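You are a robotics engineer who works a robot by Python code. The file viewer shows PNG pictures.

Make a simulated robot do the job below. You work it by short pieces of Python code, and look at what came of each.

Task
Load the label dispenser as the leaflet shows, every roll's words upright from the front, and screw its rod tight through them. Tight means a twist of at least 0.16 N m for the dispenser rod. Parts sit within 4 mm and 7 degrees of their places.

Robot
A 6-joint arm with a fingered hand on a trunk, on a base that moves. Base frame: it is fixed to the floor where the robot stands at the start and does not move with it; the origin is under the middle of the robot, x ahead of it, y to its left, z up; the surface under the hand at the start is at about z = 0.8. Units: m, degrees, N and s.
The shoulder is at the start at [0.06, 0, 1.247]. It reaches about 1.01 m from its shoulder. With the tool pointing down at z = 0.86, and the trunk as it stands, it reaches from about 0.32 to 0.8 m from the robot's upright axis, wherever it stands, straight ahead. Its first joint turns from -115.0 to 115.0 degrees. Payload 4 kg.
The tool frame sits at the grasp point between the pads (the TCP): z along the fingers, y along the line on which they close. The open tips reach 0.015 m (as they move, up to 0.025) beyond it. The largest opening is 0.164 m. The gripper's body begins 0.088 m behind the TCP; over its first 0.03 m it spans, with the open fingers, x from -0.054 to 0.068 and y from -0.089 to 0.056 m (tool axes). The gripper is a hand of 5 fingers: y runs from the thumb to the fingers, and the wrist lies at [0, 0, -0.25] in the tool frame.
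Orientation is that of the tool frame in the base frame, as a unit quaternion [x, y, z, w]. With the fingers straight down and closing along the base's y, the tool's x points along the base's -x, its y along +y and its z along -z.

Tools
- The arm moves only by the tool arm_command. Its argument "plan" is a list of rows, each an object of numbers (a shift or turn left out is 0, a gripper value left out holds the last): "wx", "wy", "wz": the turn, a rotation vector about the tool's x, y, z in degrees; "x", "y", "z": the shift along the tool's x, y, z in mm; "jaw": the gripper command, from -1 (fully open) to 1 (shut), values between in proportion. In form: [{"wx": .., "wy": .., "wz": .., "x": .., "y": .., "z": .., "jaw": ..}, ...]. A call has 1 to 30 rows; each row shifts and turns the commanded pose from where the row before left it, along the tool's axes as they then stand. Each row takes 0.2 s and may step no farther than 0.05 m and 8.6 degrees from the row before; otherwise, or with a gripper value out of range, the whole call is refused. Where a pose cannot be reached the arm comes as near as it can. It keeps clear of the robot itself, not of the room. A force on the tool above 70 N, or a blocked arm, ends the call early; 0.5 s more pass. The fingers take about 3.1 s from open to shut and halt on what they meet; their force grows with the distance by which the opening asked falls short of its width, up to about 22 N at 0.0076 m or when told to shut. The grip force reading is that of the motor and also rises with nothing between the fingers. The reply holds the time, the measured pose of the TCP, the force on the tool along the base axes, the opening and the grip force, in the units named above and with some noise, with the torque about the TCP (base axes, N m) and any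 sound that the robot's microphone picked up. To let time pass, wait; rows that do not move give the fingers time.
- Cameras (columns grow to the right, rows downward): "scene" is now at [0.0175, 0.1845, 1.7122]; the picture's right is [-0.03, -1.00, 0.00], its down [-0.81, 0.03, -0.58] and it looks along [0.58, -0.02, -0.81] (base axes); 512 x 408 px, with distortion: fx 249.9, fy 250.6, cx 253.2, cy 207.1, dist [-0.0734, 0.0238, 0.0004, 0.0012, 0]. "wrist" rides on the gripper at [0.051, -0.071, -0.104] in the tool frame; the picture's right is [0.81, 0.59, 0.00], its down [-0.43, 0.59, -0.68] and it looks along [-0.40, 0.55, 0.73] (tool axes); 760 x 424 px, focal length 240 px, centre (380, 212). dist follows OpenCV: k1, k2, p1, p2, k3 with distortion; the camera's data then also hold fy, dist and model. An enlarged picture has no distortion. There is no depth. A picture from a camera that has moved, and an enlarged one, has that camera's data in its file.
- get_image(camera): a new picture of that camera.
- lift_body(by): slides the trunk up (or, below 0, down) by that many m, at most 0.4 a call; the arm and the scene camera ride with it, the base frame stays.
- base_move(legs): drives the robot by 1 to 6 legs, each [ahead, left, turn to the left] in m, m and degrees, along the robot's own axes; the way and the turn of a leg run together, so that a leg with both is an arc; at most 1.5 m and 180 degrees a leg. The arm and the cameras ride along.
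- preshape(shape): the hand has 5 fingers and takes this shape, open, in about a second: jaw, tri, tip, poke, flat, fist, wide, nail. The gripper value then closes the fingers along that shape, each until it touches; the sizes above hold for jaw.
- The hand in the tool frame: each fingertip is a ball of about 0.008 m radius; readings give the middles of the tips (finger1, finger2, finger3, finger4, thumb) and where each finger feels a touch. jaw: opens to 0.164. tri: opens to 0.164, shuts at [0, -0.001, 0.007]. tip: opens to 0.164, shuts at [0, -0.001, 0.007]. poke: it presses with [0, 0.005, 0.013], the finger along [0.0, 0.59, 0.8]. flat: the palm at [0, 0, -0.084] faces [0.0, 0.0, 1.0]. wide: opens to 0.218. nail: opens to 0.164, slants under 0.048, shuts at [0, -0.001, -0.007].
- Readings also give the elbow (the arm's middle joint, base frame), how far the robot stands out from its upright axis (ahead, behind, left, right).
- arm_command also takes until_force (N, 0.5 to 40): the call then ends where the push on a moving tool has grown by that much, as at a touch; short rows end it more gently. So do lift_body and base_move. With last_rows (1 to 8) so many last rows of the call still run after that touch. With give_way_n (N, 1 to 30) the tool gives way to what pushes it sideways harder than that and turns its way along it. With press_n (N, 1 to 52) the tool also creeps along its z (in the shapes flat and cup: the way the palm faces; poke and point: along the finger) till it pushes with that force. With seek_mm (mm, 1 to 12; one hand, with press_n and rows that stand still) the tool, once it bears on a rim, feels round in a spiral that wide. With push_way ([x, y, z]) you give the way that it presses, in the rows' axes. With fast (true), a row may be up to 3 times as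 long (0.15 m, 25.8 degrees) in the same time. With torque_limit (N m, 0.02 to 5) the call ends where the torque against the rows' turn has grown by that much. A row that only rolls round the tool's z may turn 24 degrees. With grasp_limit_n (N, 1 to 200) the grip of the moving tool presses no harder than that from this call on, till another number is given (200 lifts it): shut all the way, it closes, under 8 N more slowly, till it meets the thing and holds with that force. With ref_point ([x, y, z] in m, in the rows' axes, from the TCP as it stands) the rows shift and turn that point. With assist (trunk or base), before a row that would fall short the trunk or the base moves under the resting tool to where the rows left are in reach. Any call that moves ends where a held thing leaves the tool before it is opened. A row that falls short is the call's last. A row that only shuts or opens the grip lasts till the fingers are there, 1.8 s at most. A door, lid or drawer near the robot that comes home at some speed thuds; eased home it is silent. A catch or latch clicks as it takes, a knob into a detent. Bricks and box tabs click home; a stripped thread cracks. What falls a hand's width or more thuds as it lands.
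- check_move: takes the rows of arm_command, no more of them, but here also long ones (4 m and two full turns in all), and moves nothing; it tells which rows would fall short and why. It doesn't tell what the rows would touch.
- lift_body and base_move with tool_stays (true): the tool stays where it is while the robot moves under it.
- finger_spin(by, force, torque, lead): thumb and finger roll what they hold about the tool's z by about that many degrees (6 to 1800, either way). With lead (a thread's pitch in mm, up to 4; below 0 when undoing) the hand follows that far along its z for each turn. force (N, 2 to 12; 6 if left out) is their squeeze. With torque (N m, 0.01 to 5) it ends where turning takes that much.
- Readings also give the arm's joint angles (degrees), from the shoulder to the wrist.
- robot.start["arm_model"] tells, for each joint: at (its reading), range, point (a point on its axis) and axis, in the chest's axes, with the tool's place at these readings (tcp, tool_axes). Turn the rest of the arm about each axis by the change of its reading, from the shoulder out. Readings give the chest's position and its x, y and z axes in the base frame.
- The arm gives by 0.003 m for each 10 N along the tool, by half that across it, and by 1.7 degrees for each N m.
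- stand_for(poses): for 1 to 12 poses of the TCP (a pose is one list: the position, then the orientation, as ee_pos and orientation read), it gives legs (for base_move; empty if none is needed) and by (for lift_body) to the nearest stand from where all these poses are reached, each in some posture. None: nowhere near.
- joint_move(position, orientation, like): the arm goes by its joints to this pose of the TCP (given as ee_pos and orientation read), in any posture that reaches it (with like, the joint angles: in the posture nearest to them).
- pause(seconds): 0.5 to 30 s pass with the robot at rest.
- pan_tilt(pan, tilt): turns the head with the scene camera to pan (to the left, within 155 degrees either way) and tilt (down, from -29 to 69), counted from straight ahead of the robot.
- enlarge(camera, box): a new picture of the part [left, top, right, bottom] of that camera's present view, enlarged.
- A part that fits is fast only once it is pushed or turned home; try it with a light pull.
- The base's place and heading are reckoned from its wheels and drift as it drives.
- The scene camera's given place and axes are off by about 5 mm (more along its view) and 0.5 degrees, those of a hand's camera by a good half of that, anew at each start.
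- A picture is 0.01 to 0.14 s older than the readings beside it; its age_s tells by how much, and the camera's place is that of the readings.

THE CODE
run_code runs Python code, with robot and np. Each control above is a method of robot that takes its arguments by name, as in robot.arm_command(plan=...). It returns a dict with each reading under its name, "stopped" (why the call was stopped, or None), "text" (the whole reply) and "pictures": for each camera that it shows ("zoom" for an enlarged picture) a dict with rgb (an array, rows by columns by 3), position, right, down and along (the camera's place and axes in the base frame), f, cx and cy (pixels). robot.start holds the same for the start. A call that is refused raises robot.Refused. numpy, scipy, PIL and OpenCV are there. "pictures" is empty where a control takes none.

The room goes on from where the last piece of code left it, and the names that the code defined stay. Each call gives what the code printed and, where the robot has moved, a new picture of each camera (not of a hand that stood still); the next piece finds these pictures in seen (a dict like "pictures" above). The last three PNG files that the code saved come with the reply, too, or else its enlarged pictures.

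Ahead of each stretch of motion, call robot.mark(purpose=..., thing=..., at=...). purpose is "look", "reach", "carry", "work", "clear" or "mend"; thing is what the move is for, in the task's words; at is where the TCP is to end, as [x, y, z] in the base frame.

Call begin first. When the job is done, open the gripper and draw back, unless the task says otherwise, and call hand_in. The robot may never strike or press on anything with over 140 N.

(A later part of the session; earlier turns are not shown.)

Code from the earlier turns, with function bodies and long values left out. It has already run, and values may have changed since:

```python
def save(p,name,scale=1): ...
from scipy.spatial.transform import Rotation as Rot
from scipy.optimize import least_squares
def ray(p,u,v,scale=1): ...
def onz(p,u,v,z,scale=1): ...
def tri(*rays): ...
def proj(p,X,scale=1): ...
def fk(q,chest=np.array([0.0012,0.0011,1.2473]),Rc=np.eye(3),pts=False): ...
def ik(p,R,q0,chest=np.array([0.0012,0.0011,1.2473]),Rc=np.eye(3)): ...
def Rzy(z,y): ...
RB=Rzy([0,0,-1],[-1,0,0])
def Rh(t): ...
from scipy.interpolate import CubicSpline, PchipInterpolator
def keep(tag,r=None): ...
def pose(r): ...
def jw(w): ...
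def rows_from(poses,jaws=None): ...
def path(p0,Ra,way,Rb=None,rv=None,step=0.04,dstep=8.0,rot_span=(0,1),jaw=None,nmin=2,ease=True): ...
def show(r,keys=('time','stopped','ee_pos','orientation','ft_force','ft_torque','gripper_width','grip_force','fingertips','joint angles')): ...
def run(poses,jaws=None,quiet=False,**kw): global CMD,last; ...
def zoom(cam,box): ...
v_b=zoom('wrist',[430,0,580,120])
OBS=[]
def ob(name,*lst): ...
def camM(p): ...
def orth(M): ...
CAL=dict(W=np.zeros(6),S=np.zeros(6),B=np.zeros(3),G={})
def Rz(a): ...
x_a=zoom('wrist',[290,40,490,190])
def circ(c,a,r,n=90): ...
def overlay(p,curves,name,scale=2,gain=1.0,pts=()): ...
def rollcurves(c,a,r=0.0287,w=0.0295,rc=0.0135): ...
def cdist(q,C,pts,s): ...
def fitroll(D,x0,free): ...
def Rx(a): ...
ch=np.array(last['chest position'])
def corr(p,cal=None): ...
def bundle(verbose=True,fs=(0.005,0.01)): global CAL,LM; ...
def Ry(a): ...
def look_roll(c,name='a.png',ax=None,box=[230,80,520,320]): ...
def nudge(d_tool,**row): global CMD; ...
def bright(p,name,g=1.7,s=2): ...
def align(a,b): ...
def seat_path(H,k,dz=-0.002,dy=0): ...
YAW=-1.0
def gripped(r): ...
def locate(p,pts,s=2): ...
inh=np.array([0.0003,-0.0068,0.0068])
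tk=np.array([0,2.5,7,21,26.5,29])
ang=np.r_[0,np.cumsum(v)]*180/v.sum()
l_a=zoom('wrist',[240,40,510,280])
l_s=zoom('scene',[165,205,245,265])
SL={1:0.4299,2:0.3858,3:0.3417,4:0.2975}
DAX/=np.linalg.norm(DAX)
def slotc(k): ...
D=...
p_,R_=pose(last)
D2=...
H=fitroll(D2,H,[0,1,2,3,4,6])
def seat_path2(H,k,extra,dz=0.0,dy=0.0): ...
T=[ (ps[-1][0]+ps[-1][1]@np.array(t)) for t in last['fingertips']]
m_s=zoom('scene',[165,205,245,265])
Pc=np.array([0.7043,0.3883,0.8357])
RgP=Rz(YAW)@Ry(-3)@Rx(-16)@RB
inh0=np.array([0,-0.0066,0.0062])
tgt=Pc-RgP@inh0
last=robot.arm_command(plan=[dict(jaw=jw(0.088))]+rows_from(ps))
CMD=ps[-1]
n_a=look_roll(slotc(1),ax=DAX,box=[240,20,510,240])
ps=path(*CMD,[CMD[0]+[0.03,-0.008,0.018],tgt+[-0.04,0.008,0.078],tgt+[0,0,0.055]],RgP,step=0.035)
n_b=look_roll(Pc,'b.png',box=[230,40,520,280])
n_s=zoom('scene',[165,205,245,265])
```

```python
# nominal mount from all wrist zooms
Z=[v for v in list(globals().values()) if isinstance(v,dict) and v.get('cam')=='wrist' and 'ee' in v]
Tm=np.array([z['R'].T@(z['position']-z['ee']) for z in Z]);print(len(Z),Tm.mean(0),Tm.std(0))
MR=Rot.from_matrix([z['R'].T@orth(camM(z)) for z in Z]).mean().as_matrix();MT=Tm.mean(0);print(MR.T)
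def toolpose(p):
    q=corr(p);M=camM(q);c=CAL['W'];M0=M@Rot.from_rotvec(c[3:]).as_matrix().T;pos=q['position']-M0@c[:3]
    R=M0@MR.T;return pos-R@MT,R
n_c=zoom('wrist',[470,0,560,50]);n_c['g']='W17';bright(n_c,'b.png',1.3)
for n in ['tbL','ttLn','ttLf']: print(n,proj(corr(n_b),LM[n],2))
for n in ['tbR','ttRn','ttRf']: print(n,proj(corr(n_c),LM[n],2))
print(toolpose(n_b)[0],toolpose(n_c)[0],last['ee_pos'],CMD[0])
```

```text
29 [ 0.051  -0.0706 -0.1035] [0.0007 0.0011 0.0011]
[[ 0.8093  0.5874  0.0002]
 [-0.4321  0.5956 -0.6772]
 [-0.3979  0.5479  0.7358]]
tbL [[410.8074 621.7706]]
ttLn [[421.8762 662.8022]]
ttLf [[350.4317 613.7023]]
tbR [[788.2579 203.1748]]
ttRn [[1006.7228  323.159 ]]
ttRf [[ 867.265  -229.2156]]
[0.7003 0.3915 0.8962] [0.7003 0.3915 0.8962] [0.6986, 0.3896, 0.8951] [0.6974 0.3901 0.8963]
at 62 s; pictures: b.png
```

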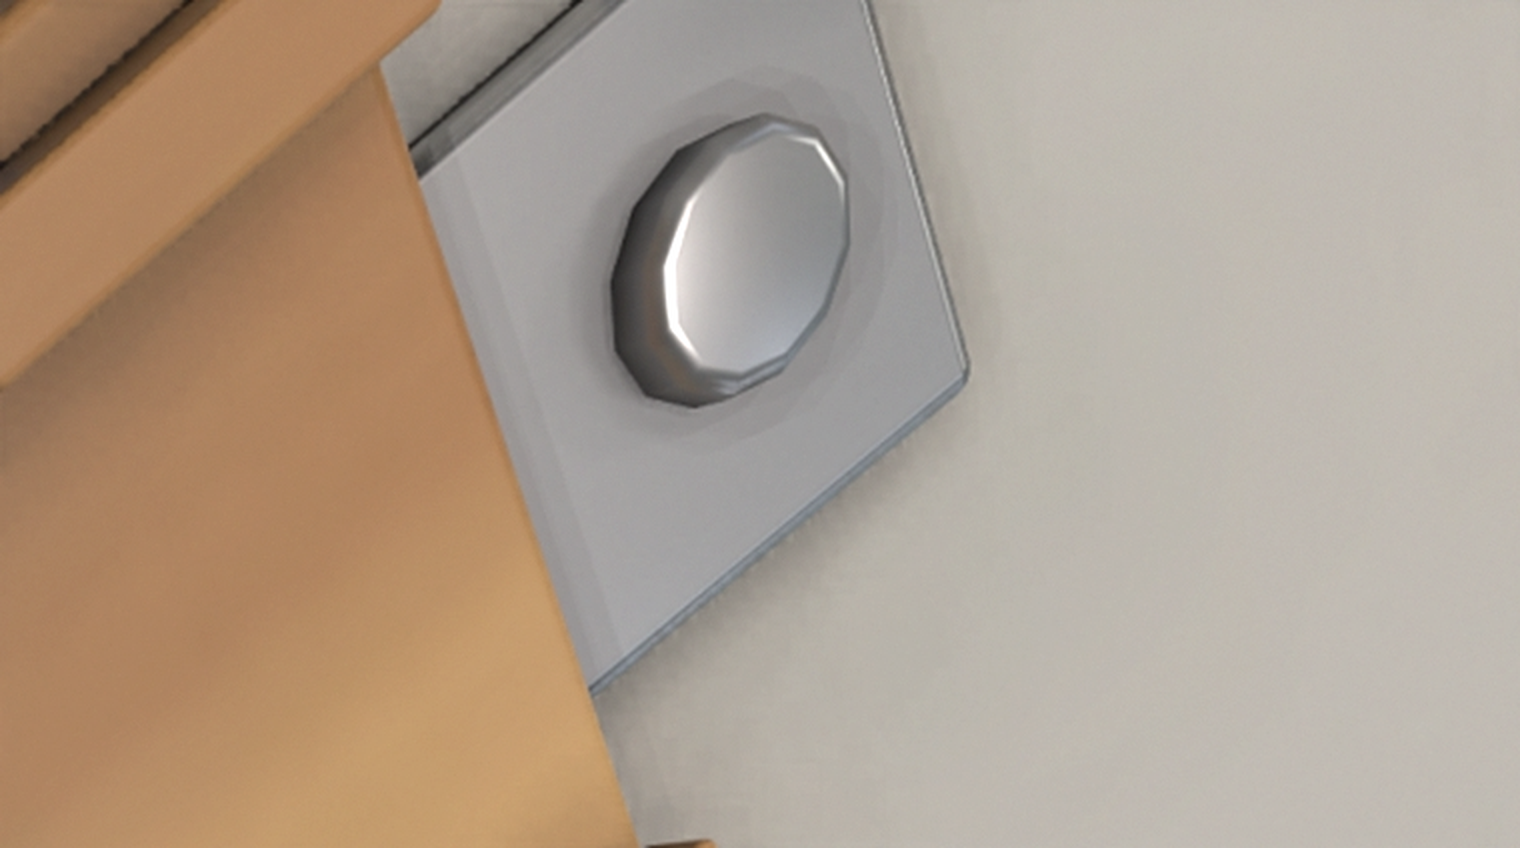

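```python
import inspect
def bundle(verbose=True,fs=(0.003,0.01),gs=0.0008):
    global CAL,LM
    names=sorted({o[0] for o in OBS});groups=sorted({o[1]['g'] for o in OBS})
    X0=[LM[n] if n in LM else tri(*[ray(corr(o[1]),o[2],o[3],o[4]) for o in OBS if o[0]==n])[0] for n in names]
    N=17
    def un(x):
        cal=dict(W=x[:6],S=x[6:12],B=x[12:15],f=dict(W=x[15],S=x[16]),G={g:x[N+6*i:N+6+6*i] for i,g in enumerate(groups)})
        return cal,dict(zip(names,x[N+6*len(groups):].reshape(-1,3)))
    byp={}
    for i,o in enumerate(OBS): byp.setdefault(id(o[1]),[]).append(i)
    UV=np.array([[o[2],o[3]] for o in OBS],float);SC=np.array([o[4] for o in OBS],float)[:,None]
    w=np.array([1/(0.25 if o[1]['g'][0]=='W' and o[1]['g'][1:] not in('0','1') else 0.4) for o in OBS])[:,None]
    def f(x,det=False):
        cal,L=un(x);res=np.zeros((len(OBS),2))
        for idx in byp.values():
            q=corr(OBS[idx[0]][1],cal);P=np.array([L[OBS[i][0]] for i in idx]);D=(P-q['position'])@q['along']
            res[idx]=(proj(q,P,SC[idx])-UV[idx])/SC[idx]/q['f']*D[:,None]*1000
        if det: return res
        return np.r_[(res*w).ravel(),x[:3]/0.002,x[3:6]/np.radians(0.25),x[6:9]/[0.004,0.004,0.008],x[9:12]/np.radians(0.4),x[12:14]/0.002,x[14]/0.003,x[15:17]/fs,
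                     np.concatenate([np.r_[cal['G'][g][:3]/gs,cal['G'][g][3:]/0.0015] for g in groups])]
    x0=np.r_[CAL['W'],CAL['S'],CAL['B'],CAL['f']['W'],CAL['f']['S'],np.concatenate([CAL['G'].get(g,np.zeros(6)) for g in groups]),np.ravel(X0)]
    s=least_squares(f,x0,x_scale=0.001,loss='soft_l1',f_scale=2,max_nfev=12)
    CAL,LM=un(s.x)
    sd=np.sqrt(np.diag(np.linalg.inv(s.jac.T@s.jac)))*1000
    print('cost',s.cost,'W',CAL['W'][:3]*1000,np.degrees(CAL['W'][3:]),'sd',sd[:3]);print('S',CAL['S'][:3]*1000,np.degrees(CAL['S'][3:]),CAL['f'])
    res=f(s.x,True)
    for i,n in enumerate(names):
        if verbose is True or (verbose and n in verbose): print(n,LM[n],'sd',sd[N+6*len(groups):].reshape(-1,3)[i].round(1),'max',max([(round(float(np.linalg.norm(r_)),1),o[1]['g']) for o,r_ in zip(OBS,res) if o[0]==n]))
ob('tbL',(n_b,403,627,2));ob('ttLn',(n_b,416,670,2));ob('tbR',(n_c,752,252,2));ob('ttRn',(n_c,970,376,2))
for n,u,v in [('w3fr',999,193),('w3fl',942,235),('w3nr',1082,396),('w3nl',1034,431),('w2nr',882,543),('w1nl',652,717),('w1fl',515,577),('w4fr',1240,3),('w4nr',1297,229),('w5nl',1472,101)]: ob(n,(n_a,u,v,2))
bundle(['tbL','tbR','h1','h5','w5fl','w5nl','w4fr','w4nr','w1fr','rodtip','blueR'])
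PD=[(n_b,2,1,[(670,266),(720,330),(790,420),(843,490)]),(n_b,2,0,[(558,372),(585,425),(640,495),(700,555),(730,574)]),
    (v_b,2,1,[(285,482),(330,560),(400,690),(455,830),(405,770),(340,635),(288,515)]),(v_b,2,0,[(485,355),(535,420),(590,520),(635,625),(650,700)]),
    (x_a,2,0,[(375,497),(338,540),(355,635),(410,740),(490,815),(560,838),(598,790),(575,695),(510,585),(435,517)]),(x_a,2,2,[(432,585),(413,615),(450,700),(528,753),(543,720),(500,630)])]
P=fitroll(PD,np.r_[Pc,0.016,0,0.0289,0.0291,0.0143],[0,1,2,3,5,6,7]);print(P)
pt,Rt=toolpose(n_b);print(pt,last['ee_pos'],CMD[0],np.degrees(Rot.from_matrix(Rt@CMD[1].T).as_rotvec()))
```

```text
cost 135.90462358053313 W [ 0.5187 -0.6435  2.1856] [0.0493 0.1676 0.0958] sd [0.4625 1.0377 1.317 ]
S [-3.7544 -7.6728 -5.0432] [-0.2993  0.1253  0.4305] {'W': np.float64(0.000492234803301865), 'S': np.float64(-0.011456619859652125)}
blueR [0.7022 0.2615 0.836 ] sd [0.6 0.6 1.7] max (0.3, 'W1')
h1 [0.5447 0.4464 0.8546] sd [1.4 1.  2.9] max (0.7, 'S1')
h5 [0.5426 0.2708 0.8527] sd [0.5 0.5 1.6] max (0.3, 'S0')
rodtip [0.7018 0.1716 0.8324] sd [0.5 0.6 1.6] max (0.9, 'S0')
tbL [0.7068 0.4887 0.8045] sd [0.5 0.5 1.6] max (0.6, 'S6')
tbR [0.7019 0.2336 0.8049] sd [0.4 0.5 1.6] max (0.5, 'S2')
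w1fr [0.5645 0.4469 0.8682] sd [0.6 0.5 1.6] max (0.4, 'S6')
w4fr [0.5618 0.3148 0.8689] sd [0.4 0.4 1.6] max (0.1, 'W16')
w4nr [0.5248 0.315  0.8681] sd [0.4 0.5 1.6] max (0.4, 'S1')
w5fl [0.5613 0.2811 0.8687] sd [0.4 0.4 1.6] max (0.7, 'W0')
w5nl [0.524  0.2815 0.8688] sd [0.4 0.5 1.6] max (1.7, 'W0')
rms 0.44
[0.7047 0.3893 0.8352 0.0201 0.     0.0294 0.0294 0.0145]
[0.6998 0.3904 0.8953] [0.6986, 0.3896, 0.8951] [0.6974 0.3901 0.8963] [-0.0781  0.308   0.3491]
at 62 s; pictures: none, as the robot has not moved
```

```python
Pc=np.array([0.7047,0.3893,0.8355])
tgt=Pc-RgP@inh0
robot.mark(purpose='reach',thing='pink roll',at=tgt.tolist())
ps=path(*CMD,[CMD[0]+(tgt-pt)],RgP,step=0.016)
run(ps,[None]*(len(ps)-1)+[jw(0.088)])
o_a=look_roll(Pc); o_a['g']='W18'
print(tgt,toolpose(o_a)[0])
```

```text
time: 63.5
ee_pos: [0.6963, 0.3905, 0.8419]
orientation: [-0.693, 0.707, -0.115, -0.082]
ft_force: [0.2, 0.1, -0.1]
ft_torque: [0.02, 0.01, 0.0]
gripper_width: 0.086
grip_force: 0.1
fingertips: [[0.1116, -0.0364, -0.0096], [0.0303, 0.0414, 0.0059], [-0.0298, 0.0407, 0.0076], [-0.1122, -0.0365, -0.0095], [-0.0001, -0.0494, 0.0055]]
joint angles: [-40.1, 78.4, 0.0, 45.7, -15.3, 64.9, -131.2]
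joints allow a turn about the tool's z of: [300.0, -40.0]
roll in tool [-0.0008 -0.0081  0.0068]
[0.6978 0.3911 0.8411] [0.6967 0.3914 0.8429]
at 63 s; pictures: scene, wrist, a.png
```

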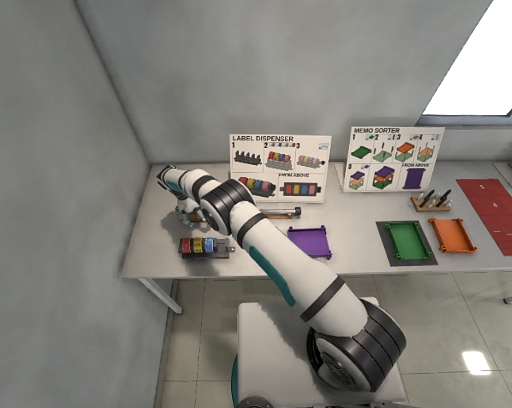

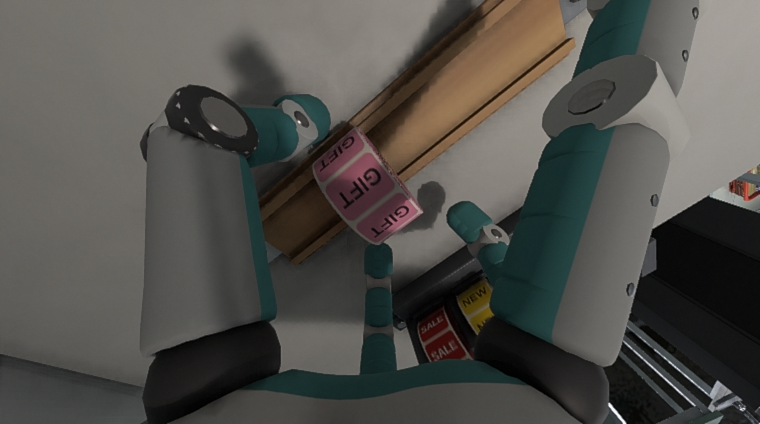

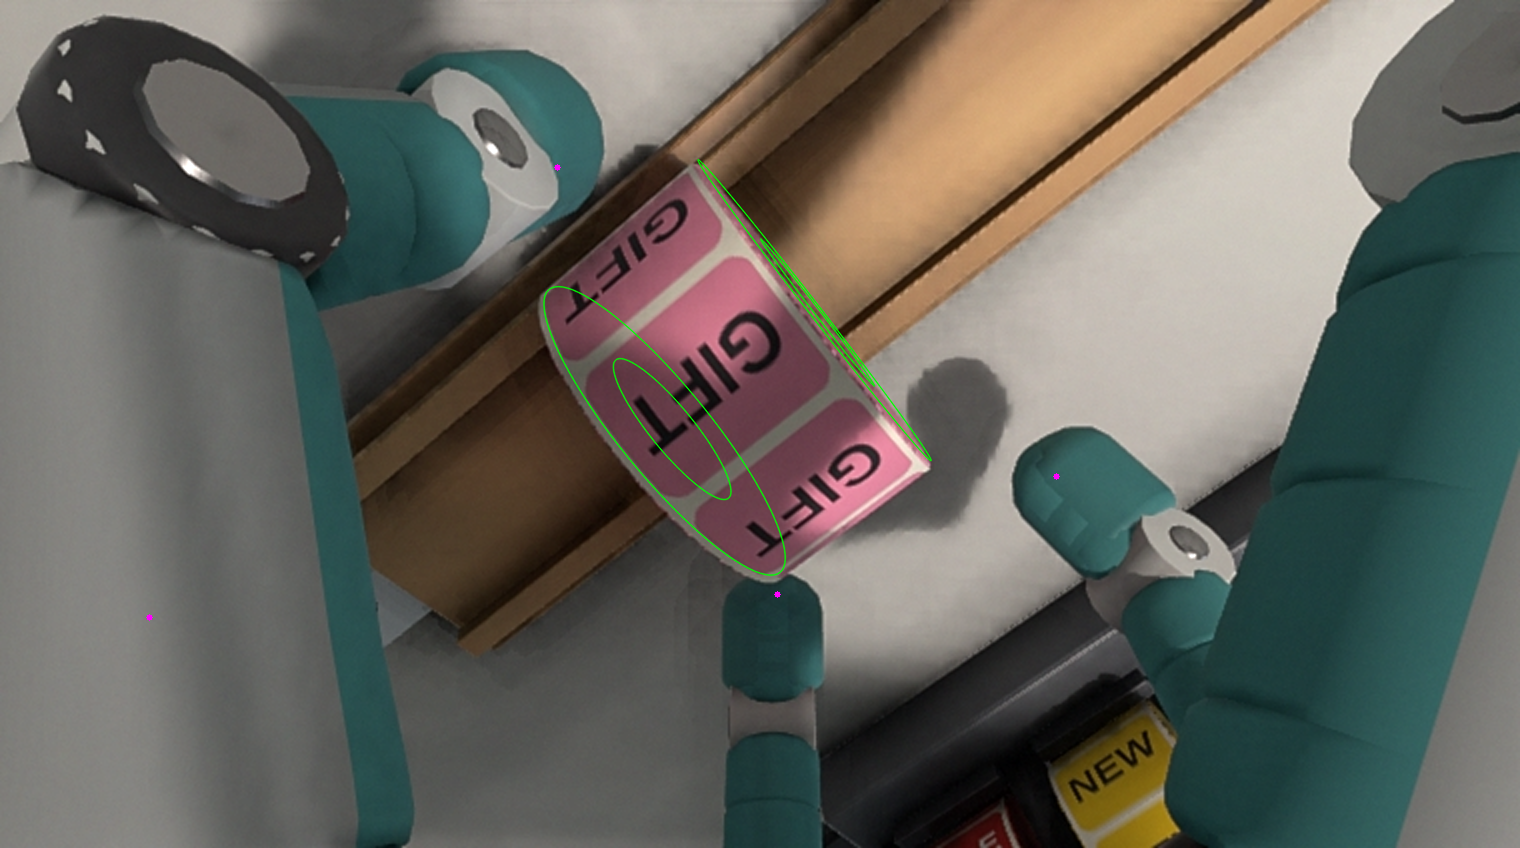

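```python
robot.mark(purpose='reach',thing='pink roll',at=tgt.tolist())
last=robot.arm_command(plan=[nudge([0,-2.0,1.3],jaw=jw(0.076)),dict(jaw=1)],grasp_limit_n=6); show(last)
if gripped(last):
    robot.mark(purpose='carry',thing='pink roll',at=(slotc(4)+[0.007,0,0.005]).tolist())
    ps=path(*CMD,[CMD[0]+[0,0,0.028]],CMD[1],step=0.010)
    run(ps)
p_a=zoom('wrist',[240,60,510,280]); p_a['g']='W19'; bright(p_a,'a.png',1.4)
```

```text
time: 65.2
ee_pos: [0.6985, 0.3902, 0.841]
orientation: [-0.693, 0.707, -0.115, -0.082]
ft_force: [1.3, 0.6, 0.2]
ft_torque: [0.04, -0.01, -0.04]
gripper_width: 0.0569
grip_force: 6.1
fingertips: [[0.1099, -0.0366, -0.0077], [0.0197, 0.0264, 0.0062], [-0.022, 0.0302, 0.0076], [-0.1088, -0.0363, -0.0084], [-0.0004, -0.0372, 0.0056]]
touch: [-, [0.0143, 0.0265, 0.0039], [-0.0178, 0.0246, 0.0073], -, [-0.0003, -0.0317, 0.0063]]
joint angles: [-39.9, 79.1, 0.0, 44.7, -15.3, 65.2, -131.5]
joints allow a turn about the tool's z of: [300.0, -40.0]
time: 66.3
ee_pos: [0.699, 0.3905, 0.8675]
orientation: [-0.693, 0.707, -0.115, -0.082]
ft_force: [-0.1, 0.2, 0.1]
ft_torque: [0.0, 0.02, -0.01]
gripper_width: 0.0569
grip_force: 6.1
fingertips: [[0.0894, -0.0287, 0.0055], [0.0186, 0.0259, 0.0057], [-0.0212, 0.0307, 0.0061], [-0.0921, -0.0297, 0.0028], [-0.0003, -0.0361, 0.0055]]
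touch: [-, [0.0138, 0.0266, 0.0039], [-0.0178, 0.026, 0.006], -, [0.0, -0.03, 0.0058]]
joint angles: [-39.9, 75.2, 0.0, 47.9, -15.2, 65.9, -131.7]
joints allow a turn about the tool's z of: [300.0, -40.0]
at 66 s; pictures: scene, wrist, a.png
```

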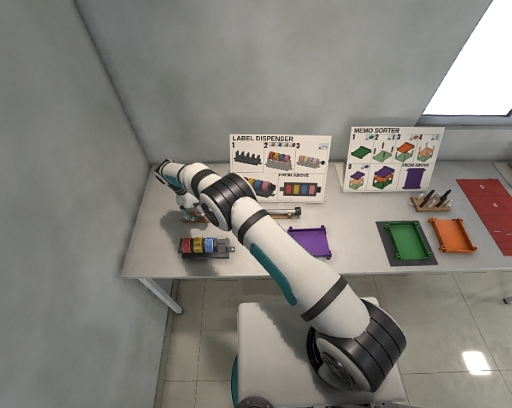

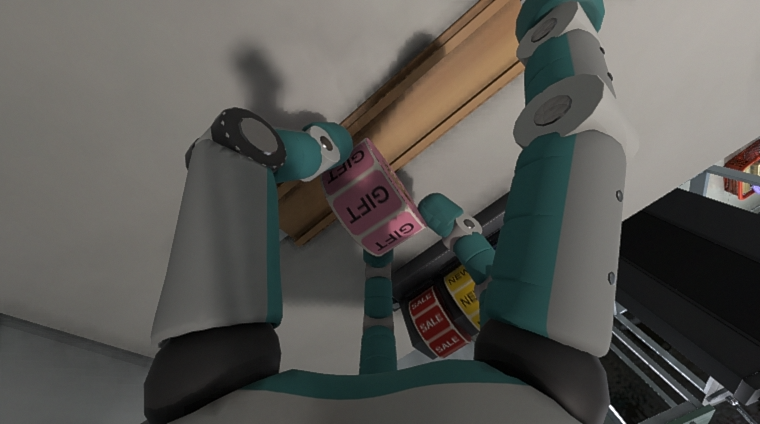

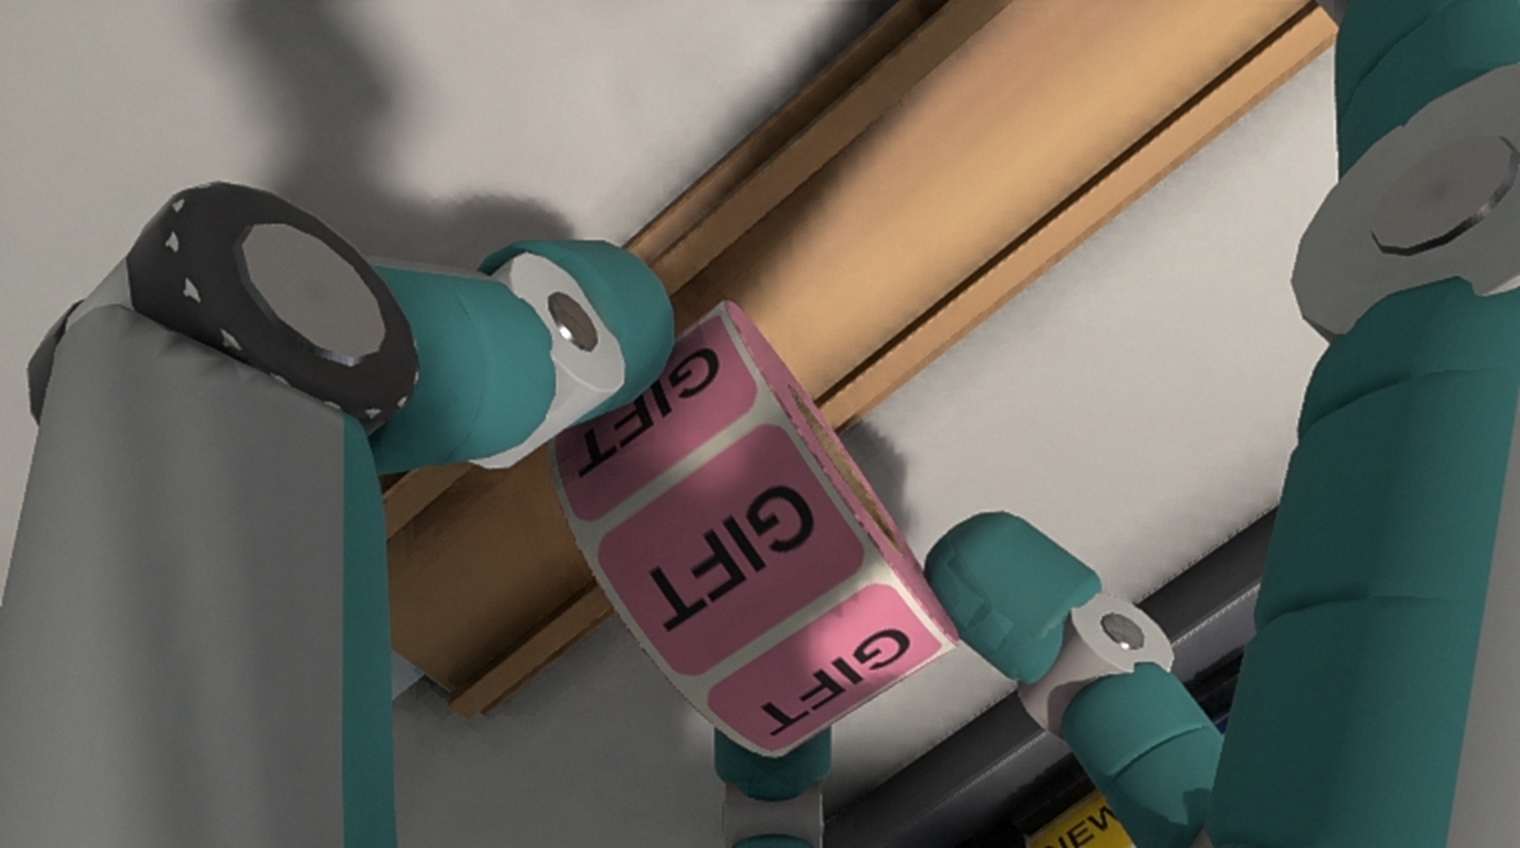

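```python
SL={1:0.4304,2:0.3863,3:0.3422,4:0.2980}
def slotc(k): return np.array([0.5448+0.0175*(SL[k]-0.41),SL[k],0.8505])
inh=np.array([0.0,-0.0035,0.0050])
Rg=Rz(-180)@CMD[1]
hov=slotc(4)+[0,0,0.054]-Rg@inh
p0=CMD[0]
way=np.array([p0,p0+[-0.006,-0.002,0.035],p0+[-0.035,-0.018,0.068],hov+[0.03,0.018,0.035],hov+[0.003,0.002,0.022],hov])
f=PchipInterpolator(tk,way)
ps=[(f(i),Rz(-ang[i])@CMD[1]) for i in range(n+1)] if n==29 else [(f(i),Rz(-ang[i])@CMD[1]) for i in range(30)]
print(len(ps),robot.check_move(plan=rows_from(ps))['text'])
robot.mark(purpose='carry',thing='pink roll',at=(slotc(4)-Rg@inh).tolist())
run(ps)
q_a=zoom('wrist',[240,40,510,280]); q_a['g']='W20'; bright(q_a,'a.png')
q_s=zoom('scene',[175,205,255,265]); q_s['g']='S20'; bright(q_s,'b.png',1.3,2.5)
```

```text
30 every row is in reach
fingertips at the last pose, as now bent (base frame): [[0.521, 0.384, 0.93], [0.574, 0.316, 0.906], [0.577, 0.276, 0.895], [0.515, 0.209, 0.88], [0.511, 0.298, 0.904]]
time: 72.5
ee_pos: [0.5462, 0.2952, 0.9083]
orientation: [0.707, 0.693, 0.082, -0.116]
ft_force: [-0.2, 0.8, -0.8]
ft_torque: [0.02, -0.01, 0.0]
gripper_width: 0.0555
grip_force: 5.7
fingertips: [[0.0893, -0.0291, 0.0059], [0.0188, 0.0271, 0.0071], [-0.0225, 0.0308, 0.0076], [-0.0884, -0.0283, 0.0046], [-0.0003, -0.0361, 0.0055]]
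touch: [-, [0.0136, 0.0254, 0.0053], [-0.0176, 0.026, 0.0054], -, [-0.0003, -0.0299, 0.0059]]
joint angles: [-28.3, 39.8, 0.0, 113.3, 37.4, 26.1, -4.4]
joints allow a turn about the tool's z of: [170.0, -170.0]
at 72 s; pictures: scene, wrist, a.png, b.png
```

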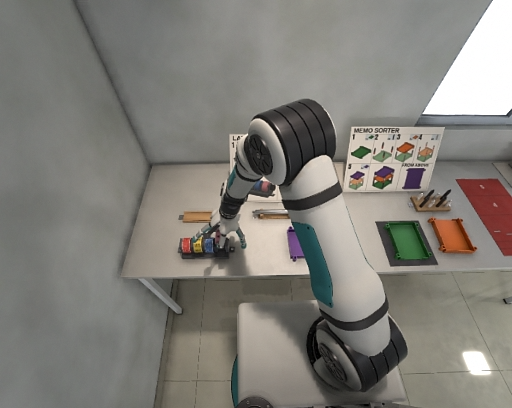

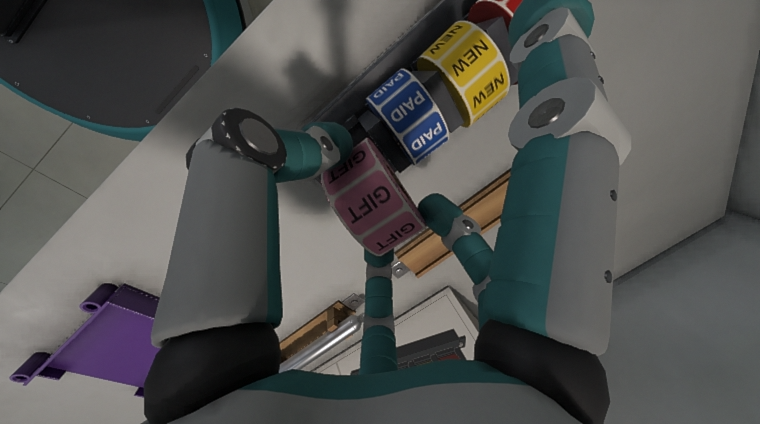

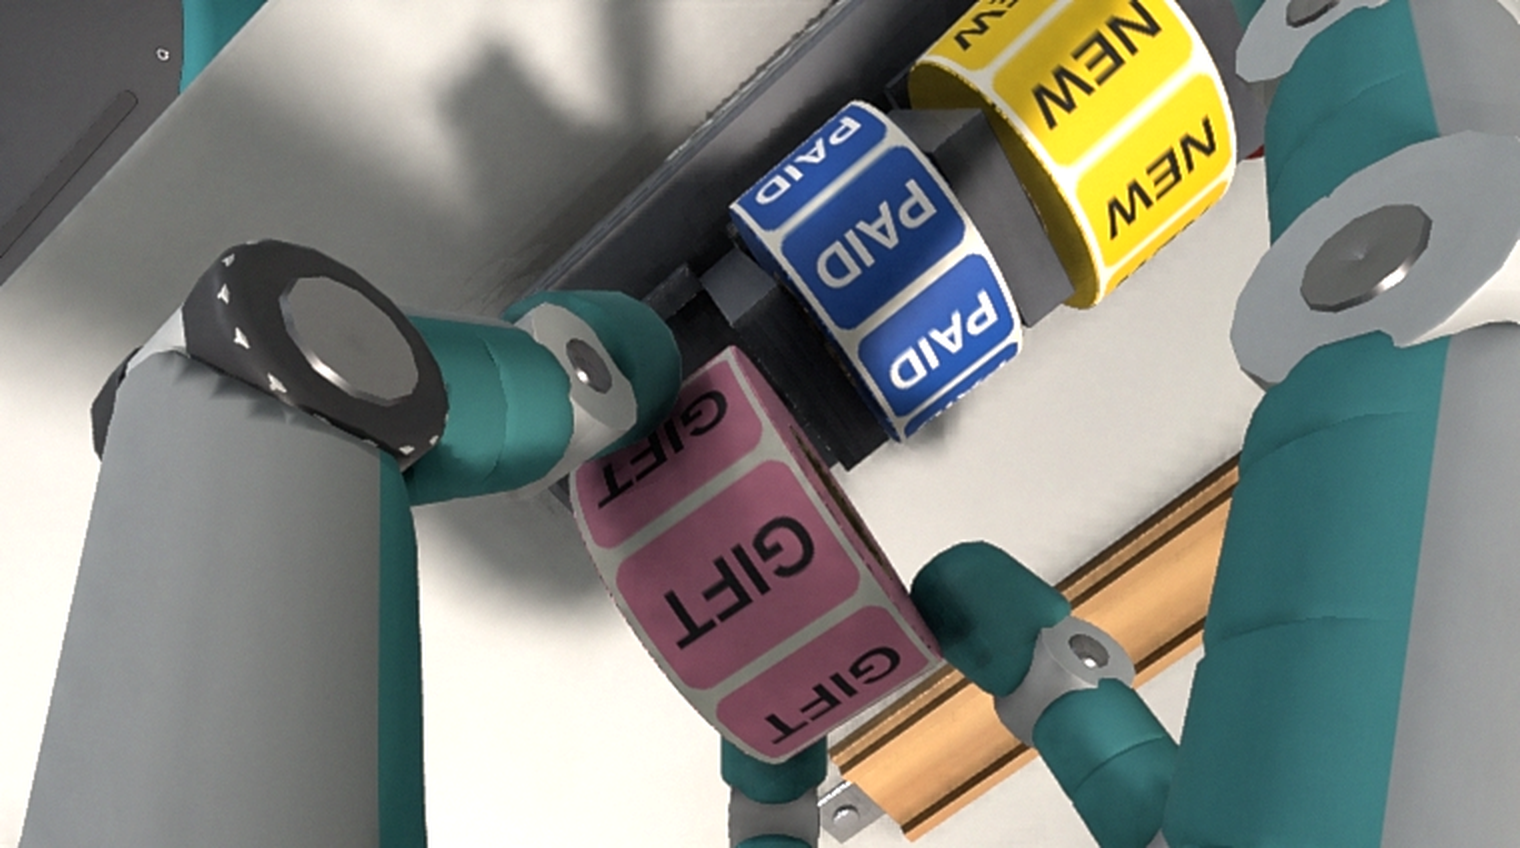

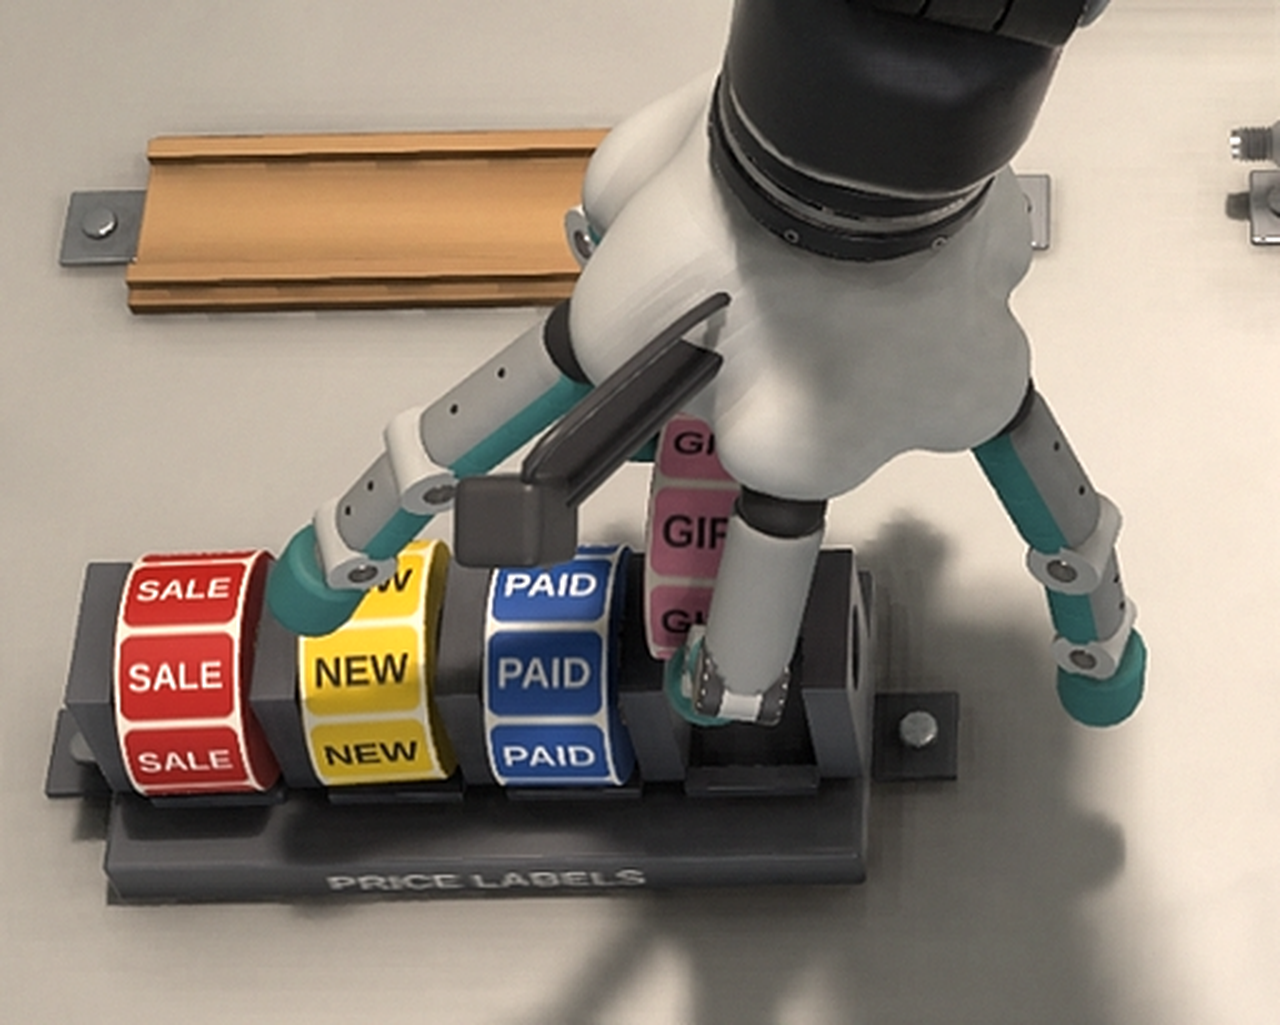

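```python
locate(q_a,[('w4fr',848,470),('w4nr',732,323),('w4nl',779,283),('w3nr',937,153),('w3nl',986,113),('w3fr',1028,326),('tbR',845,815)])
locate(q_s,[('tbL',98,222),('dbR',917,730),('w5fr',852,549),('w5nr',848,686),('w5nl',803,687),('w1fl',89,564),('ttLf',70,192)],2.5)
D=[(q_a,2,0,[(729,350),(760,420),(810,500),(870,590),(935,662),(738,347),(775,390),(840,480),(900,575),(940,655)]),
   (q_a,2,1,[(572,490),(582,545),(620,620),(675,695),(735,752),(765,764)]),(q_s,2.5,0,[(662,418),(650,470),(644,540),(645,610),(655,652)])]
p_,R_=toolpose(q_a)
H=fitroll(D,np.r_[p_+R_@inh,0.013,0,0.0290,0.0293,0.0143],[0,1,2,3,4]);print(H,R_.T@(H[:3]-p_),np.degrees(H[3:5]),p_,CMD[0])
overlay(q_a,rollcurves(H[:3],[H[3],1,H[4]],*H[5:])+rollcurves(slotc(2),DAX,0.0289,0.0291)[:2]+rollcurves(slotc(3),DAX,0.0289,0.0291)[:2],'a.png',gain=1.6,pts=[LM[n] for n in LM if n[0]=='w']);
for ex in ([0,0,0],[2.5,0,1.0],[3,0,1.5]):
    ps=seat_path2(H,4,np.array(ex,float),dz=0.0005)
    T=[ (ps[-1][0]+p_-CMD[0]+ps[-1][1]@np.array(t)) for t in last['fingertips']];print(np.round(T,4))
    print('finger1 from axis',np.hypot(T[0][0]-slotc(2)[0],T[0][2]-0.8505))
```

```text
offset [-0.277   0.4101  0.1272] [0.0099 0.0681 0.0066] res [ 0.3 -0.   0.3  0.3  0.   0.1 -0.5 -0.2 -0.5 -0.7  0.5  0.2 -0.2 -0. ]
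offset [-0.0785  0.2755 -0.1209] [-0.0065 -0.0016 -0.0251] res [-0.   0.1  0.  -0.5 -0.  -0.1 -0.3  0.2  0.1  0.1 -0.1  0.1  0.3 -0.1]
rms 0.62
[0.5451 0.297  0.908  0.0553 0.0618 0.029  0.0293 0.0143] [ 0.0004 -0.0024  0.0012] [3.1664 3.5419] [0.5475 0.2962 0.9089] [0.5466 0.2966 0.9091]
[[0.5154 0.3853 0.867 ]
 [0.5718 0.3177 0.8476]
 [0.5757 0.2775 0.838 ]
 [0.5172 0.2115 0.8299]
 [0.5089 0.2976 0.8484]]
finger1 from axis 0.03332647185982094
[[0.5139 0.384  0.8708]
 [0.5715 0.3183 0.8485]
 [0.576  0.2787 0.8372]
 [0.5187 0.2121 0.8262]
 [0.5089 0.2971 0.8484]]
finger1 from axis 0.036614293387567914
[[0.5131 0.3836 0.8715]
 [0.5713 0.3185 0.8487]
 [0.5762 0.2791 0.837 ]
 [0.5194 0.2121 0.8254]
 [0.5089 0.2968 0.8484]]
finger1 from axis 0.03765748540645019
at 72 s; pictures: a.png
```

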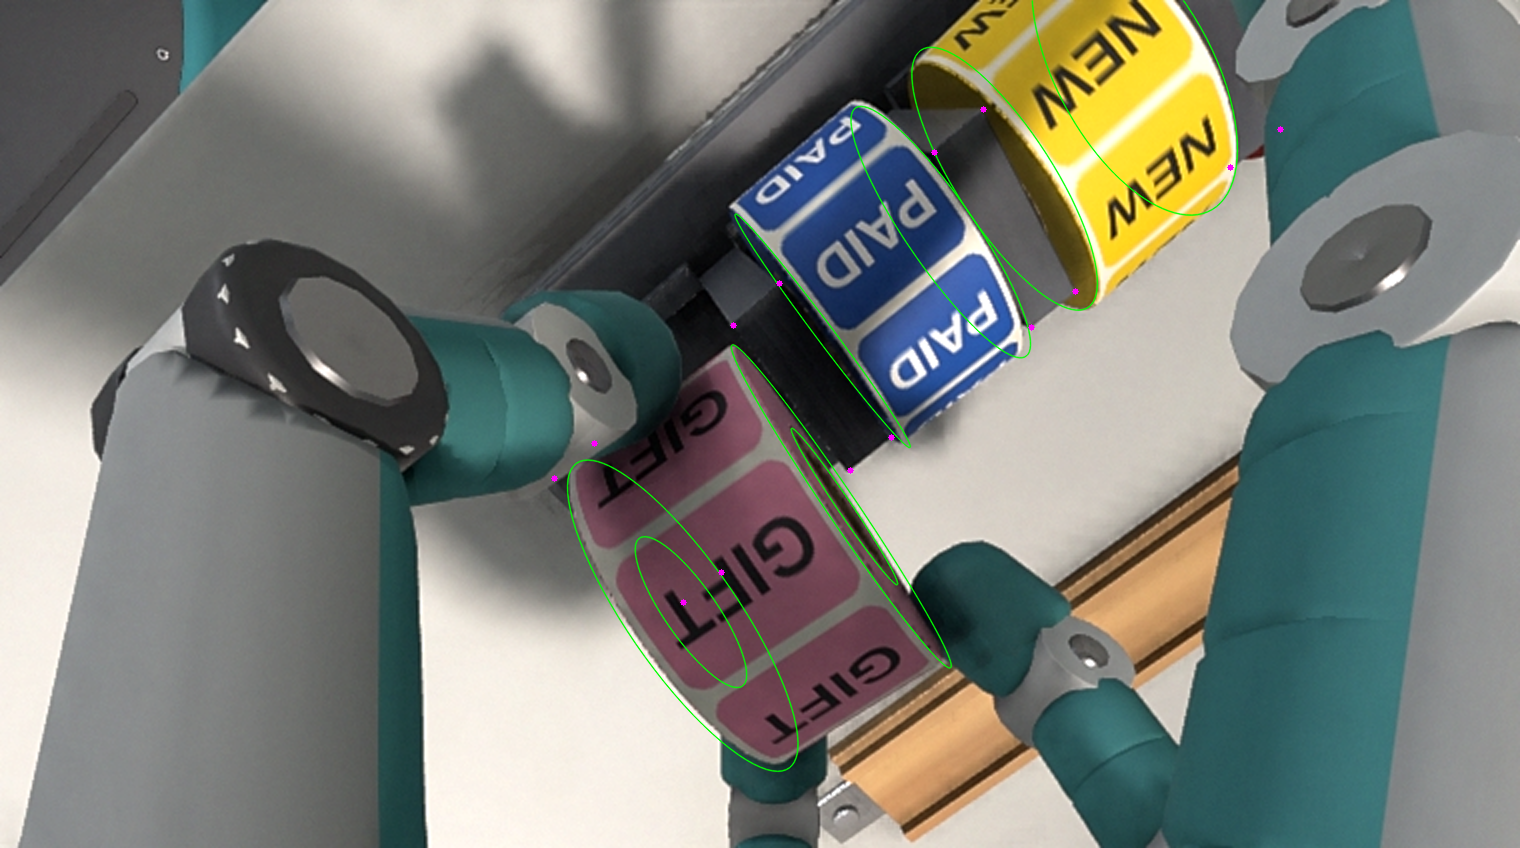

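```python
q_b=zoom('wrist',[310,125,440,265]); q_b['g']='W20'
print(np.array(q_b['position'])-q_a['position'])
H1=fitroll(D[:2],H,[0,1,2,3,4]);print(H1,R_.T@(H1[:3]-p_),np.degrees(H1[3:5]))
overlay(q_b,rollcurves(H1[:3],[H1[3],1,H1[4]],*H1[5:]),'a.png',gain=1.8);
overlay(q_s,rollcurves(H1[:3],[H1[3],1,H1[4]],*H1[5:]),'b.png',gain=1.5,scale=2.5);
```

```text
[0. 0. 0.]
rms 0.2
[0.546  0.2963 0.9052 0.0597 0.0821 0.029  0.0293 0.0143] [-0.001  -0.0013  0.0037] [3.4178 4.7039]
at 72 s; pictures: a.png, b.png
```

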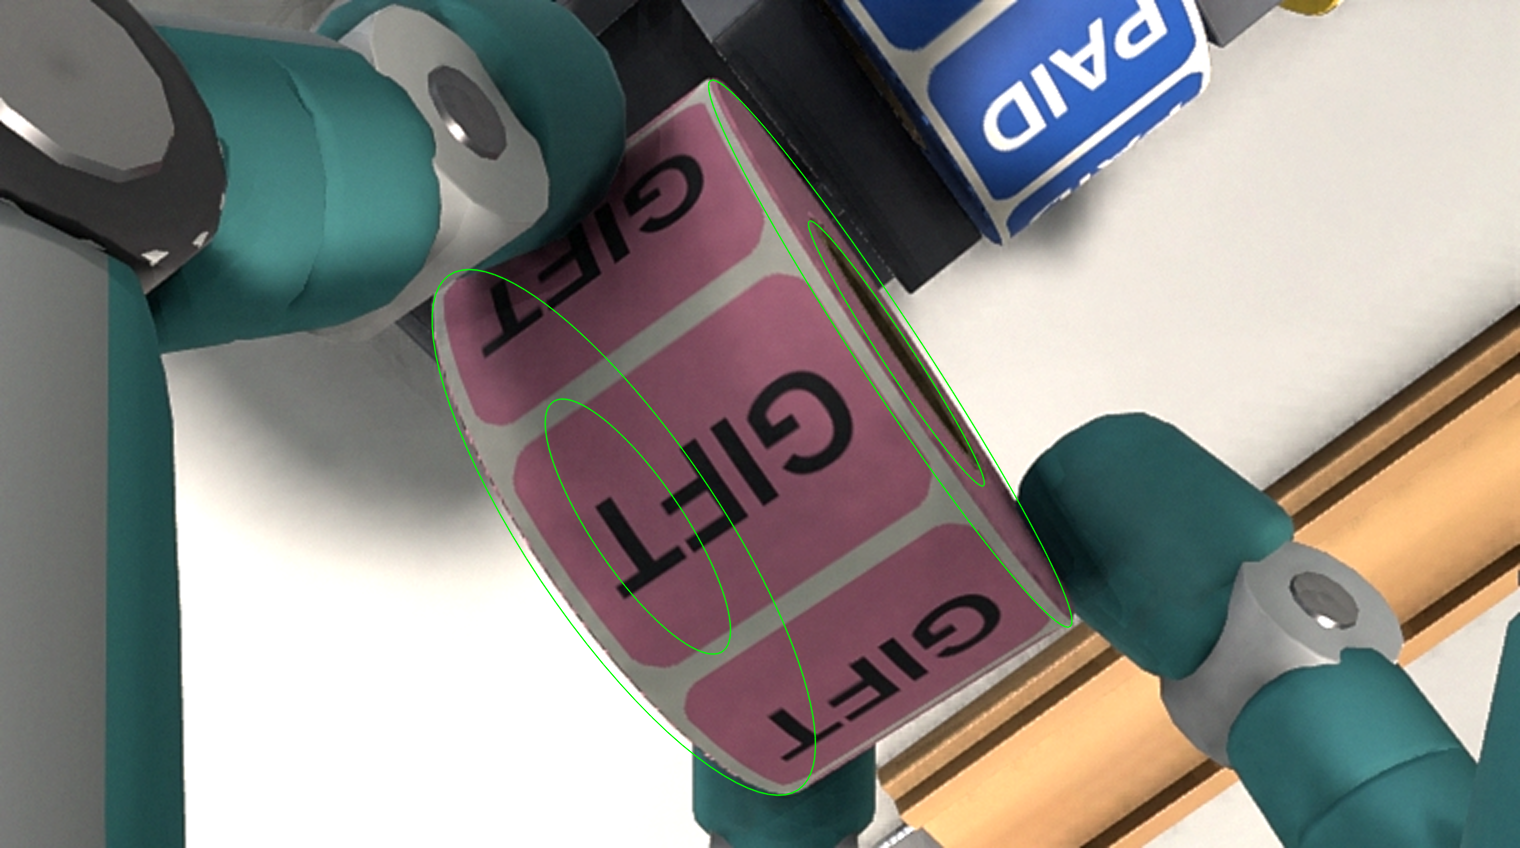

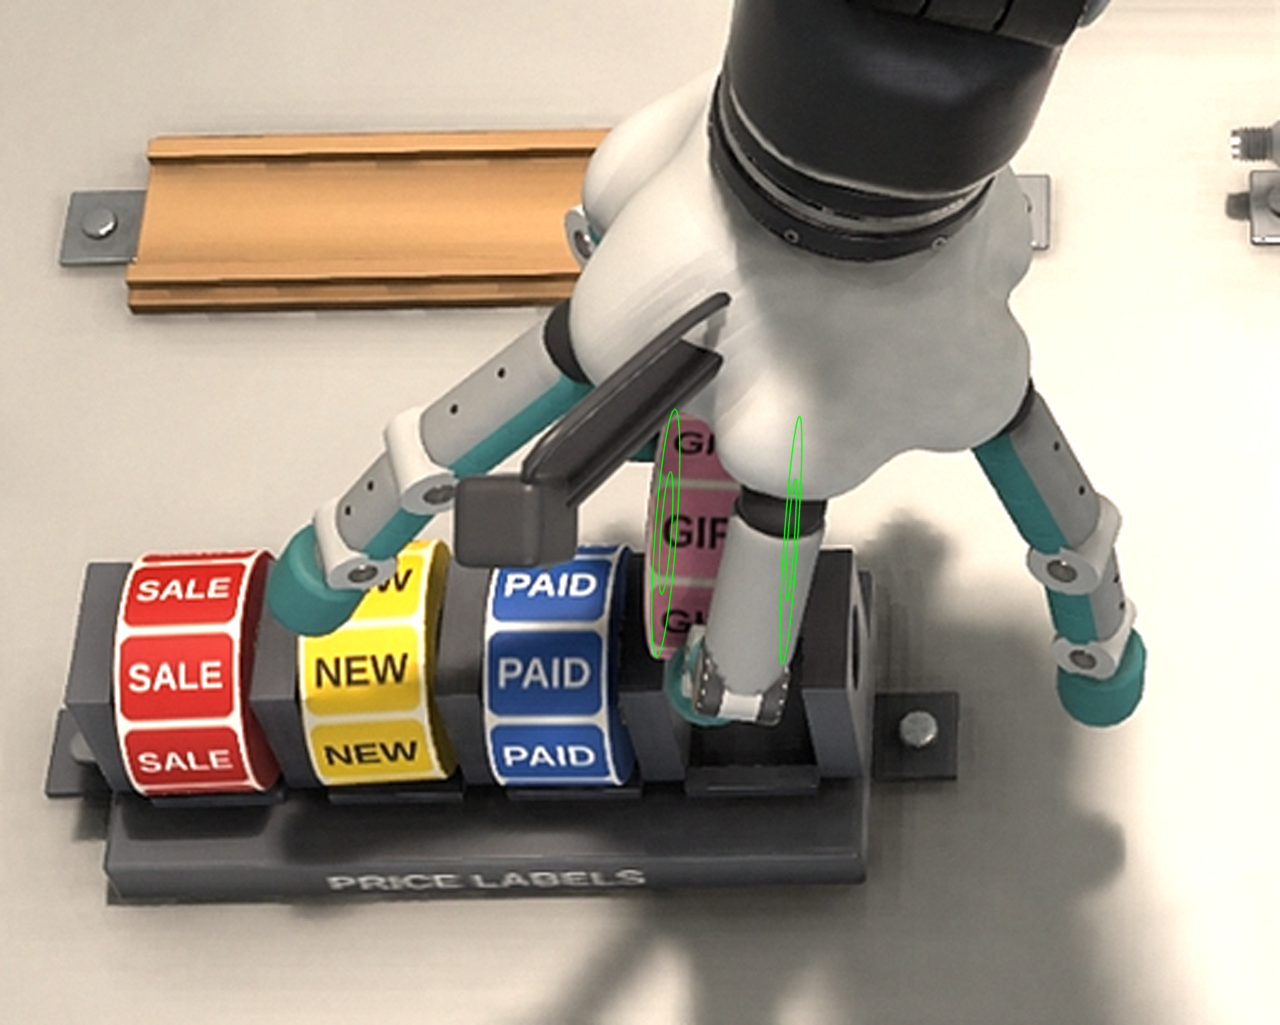

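```python
Hm=(H+1.5*H1)/2.5
ps=seat_path2(Hm,4,np.array([2.5,0,1.0]),dz=0.001,dy=-0.0002)
robot.mark(purpose='carry',thing='pink roll',at=ps[-1][0].tolist())
run(ps,until_force=2.5)
print(ps[-1][0])
r_a=look_roll(slotc(4),ax=DAX,box=[240,40,510,280])
r_s=zoom('scene',[175,205,255,265]); bright(r_s,'b.png',1.3,2.5)
```

```text
time: 75.6
ee_pos: [0.5438, 0.2983, 0.8535]
orientation: [0.689, 0.713, 0.07, -0.108]
ft_force: [-0.2, 0.0, -0.3]
ft_torque: [0.03, -0.03, 0.05]
gripper_width: 0.0555
grip_force: 6.0
fingertips: [[0.0893, -0.0291, 0.0059], [0.0188, 0.0271, 0.0071], [-0.0224, 0.0296, 0.007], [-0.0884, -0.0283, 0.0046], [-0.0003, -0.0361, 0.0055]]
touch: [-, [0.0132, 0.0261, 0.0047], [-0.0177, 0.0263, 0.0067], -, [-0.0003, -0.0297, 0.0061]]
joint angles: [-29.3, 47.7, 0.0, 109.8, 39.0, 22.9, -8.9]
joints allow a turn about the tool's z of: [180.0, -160.0]
[0.5438 0.2979 0.8543]
roll in tool [-0.001  -0.0008  0.0029]
at 76 s; pictures: scene, wrist, a.png, b.png
```

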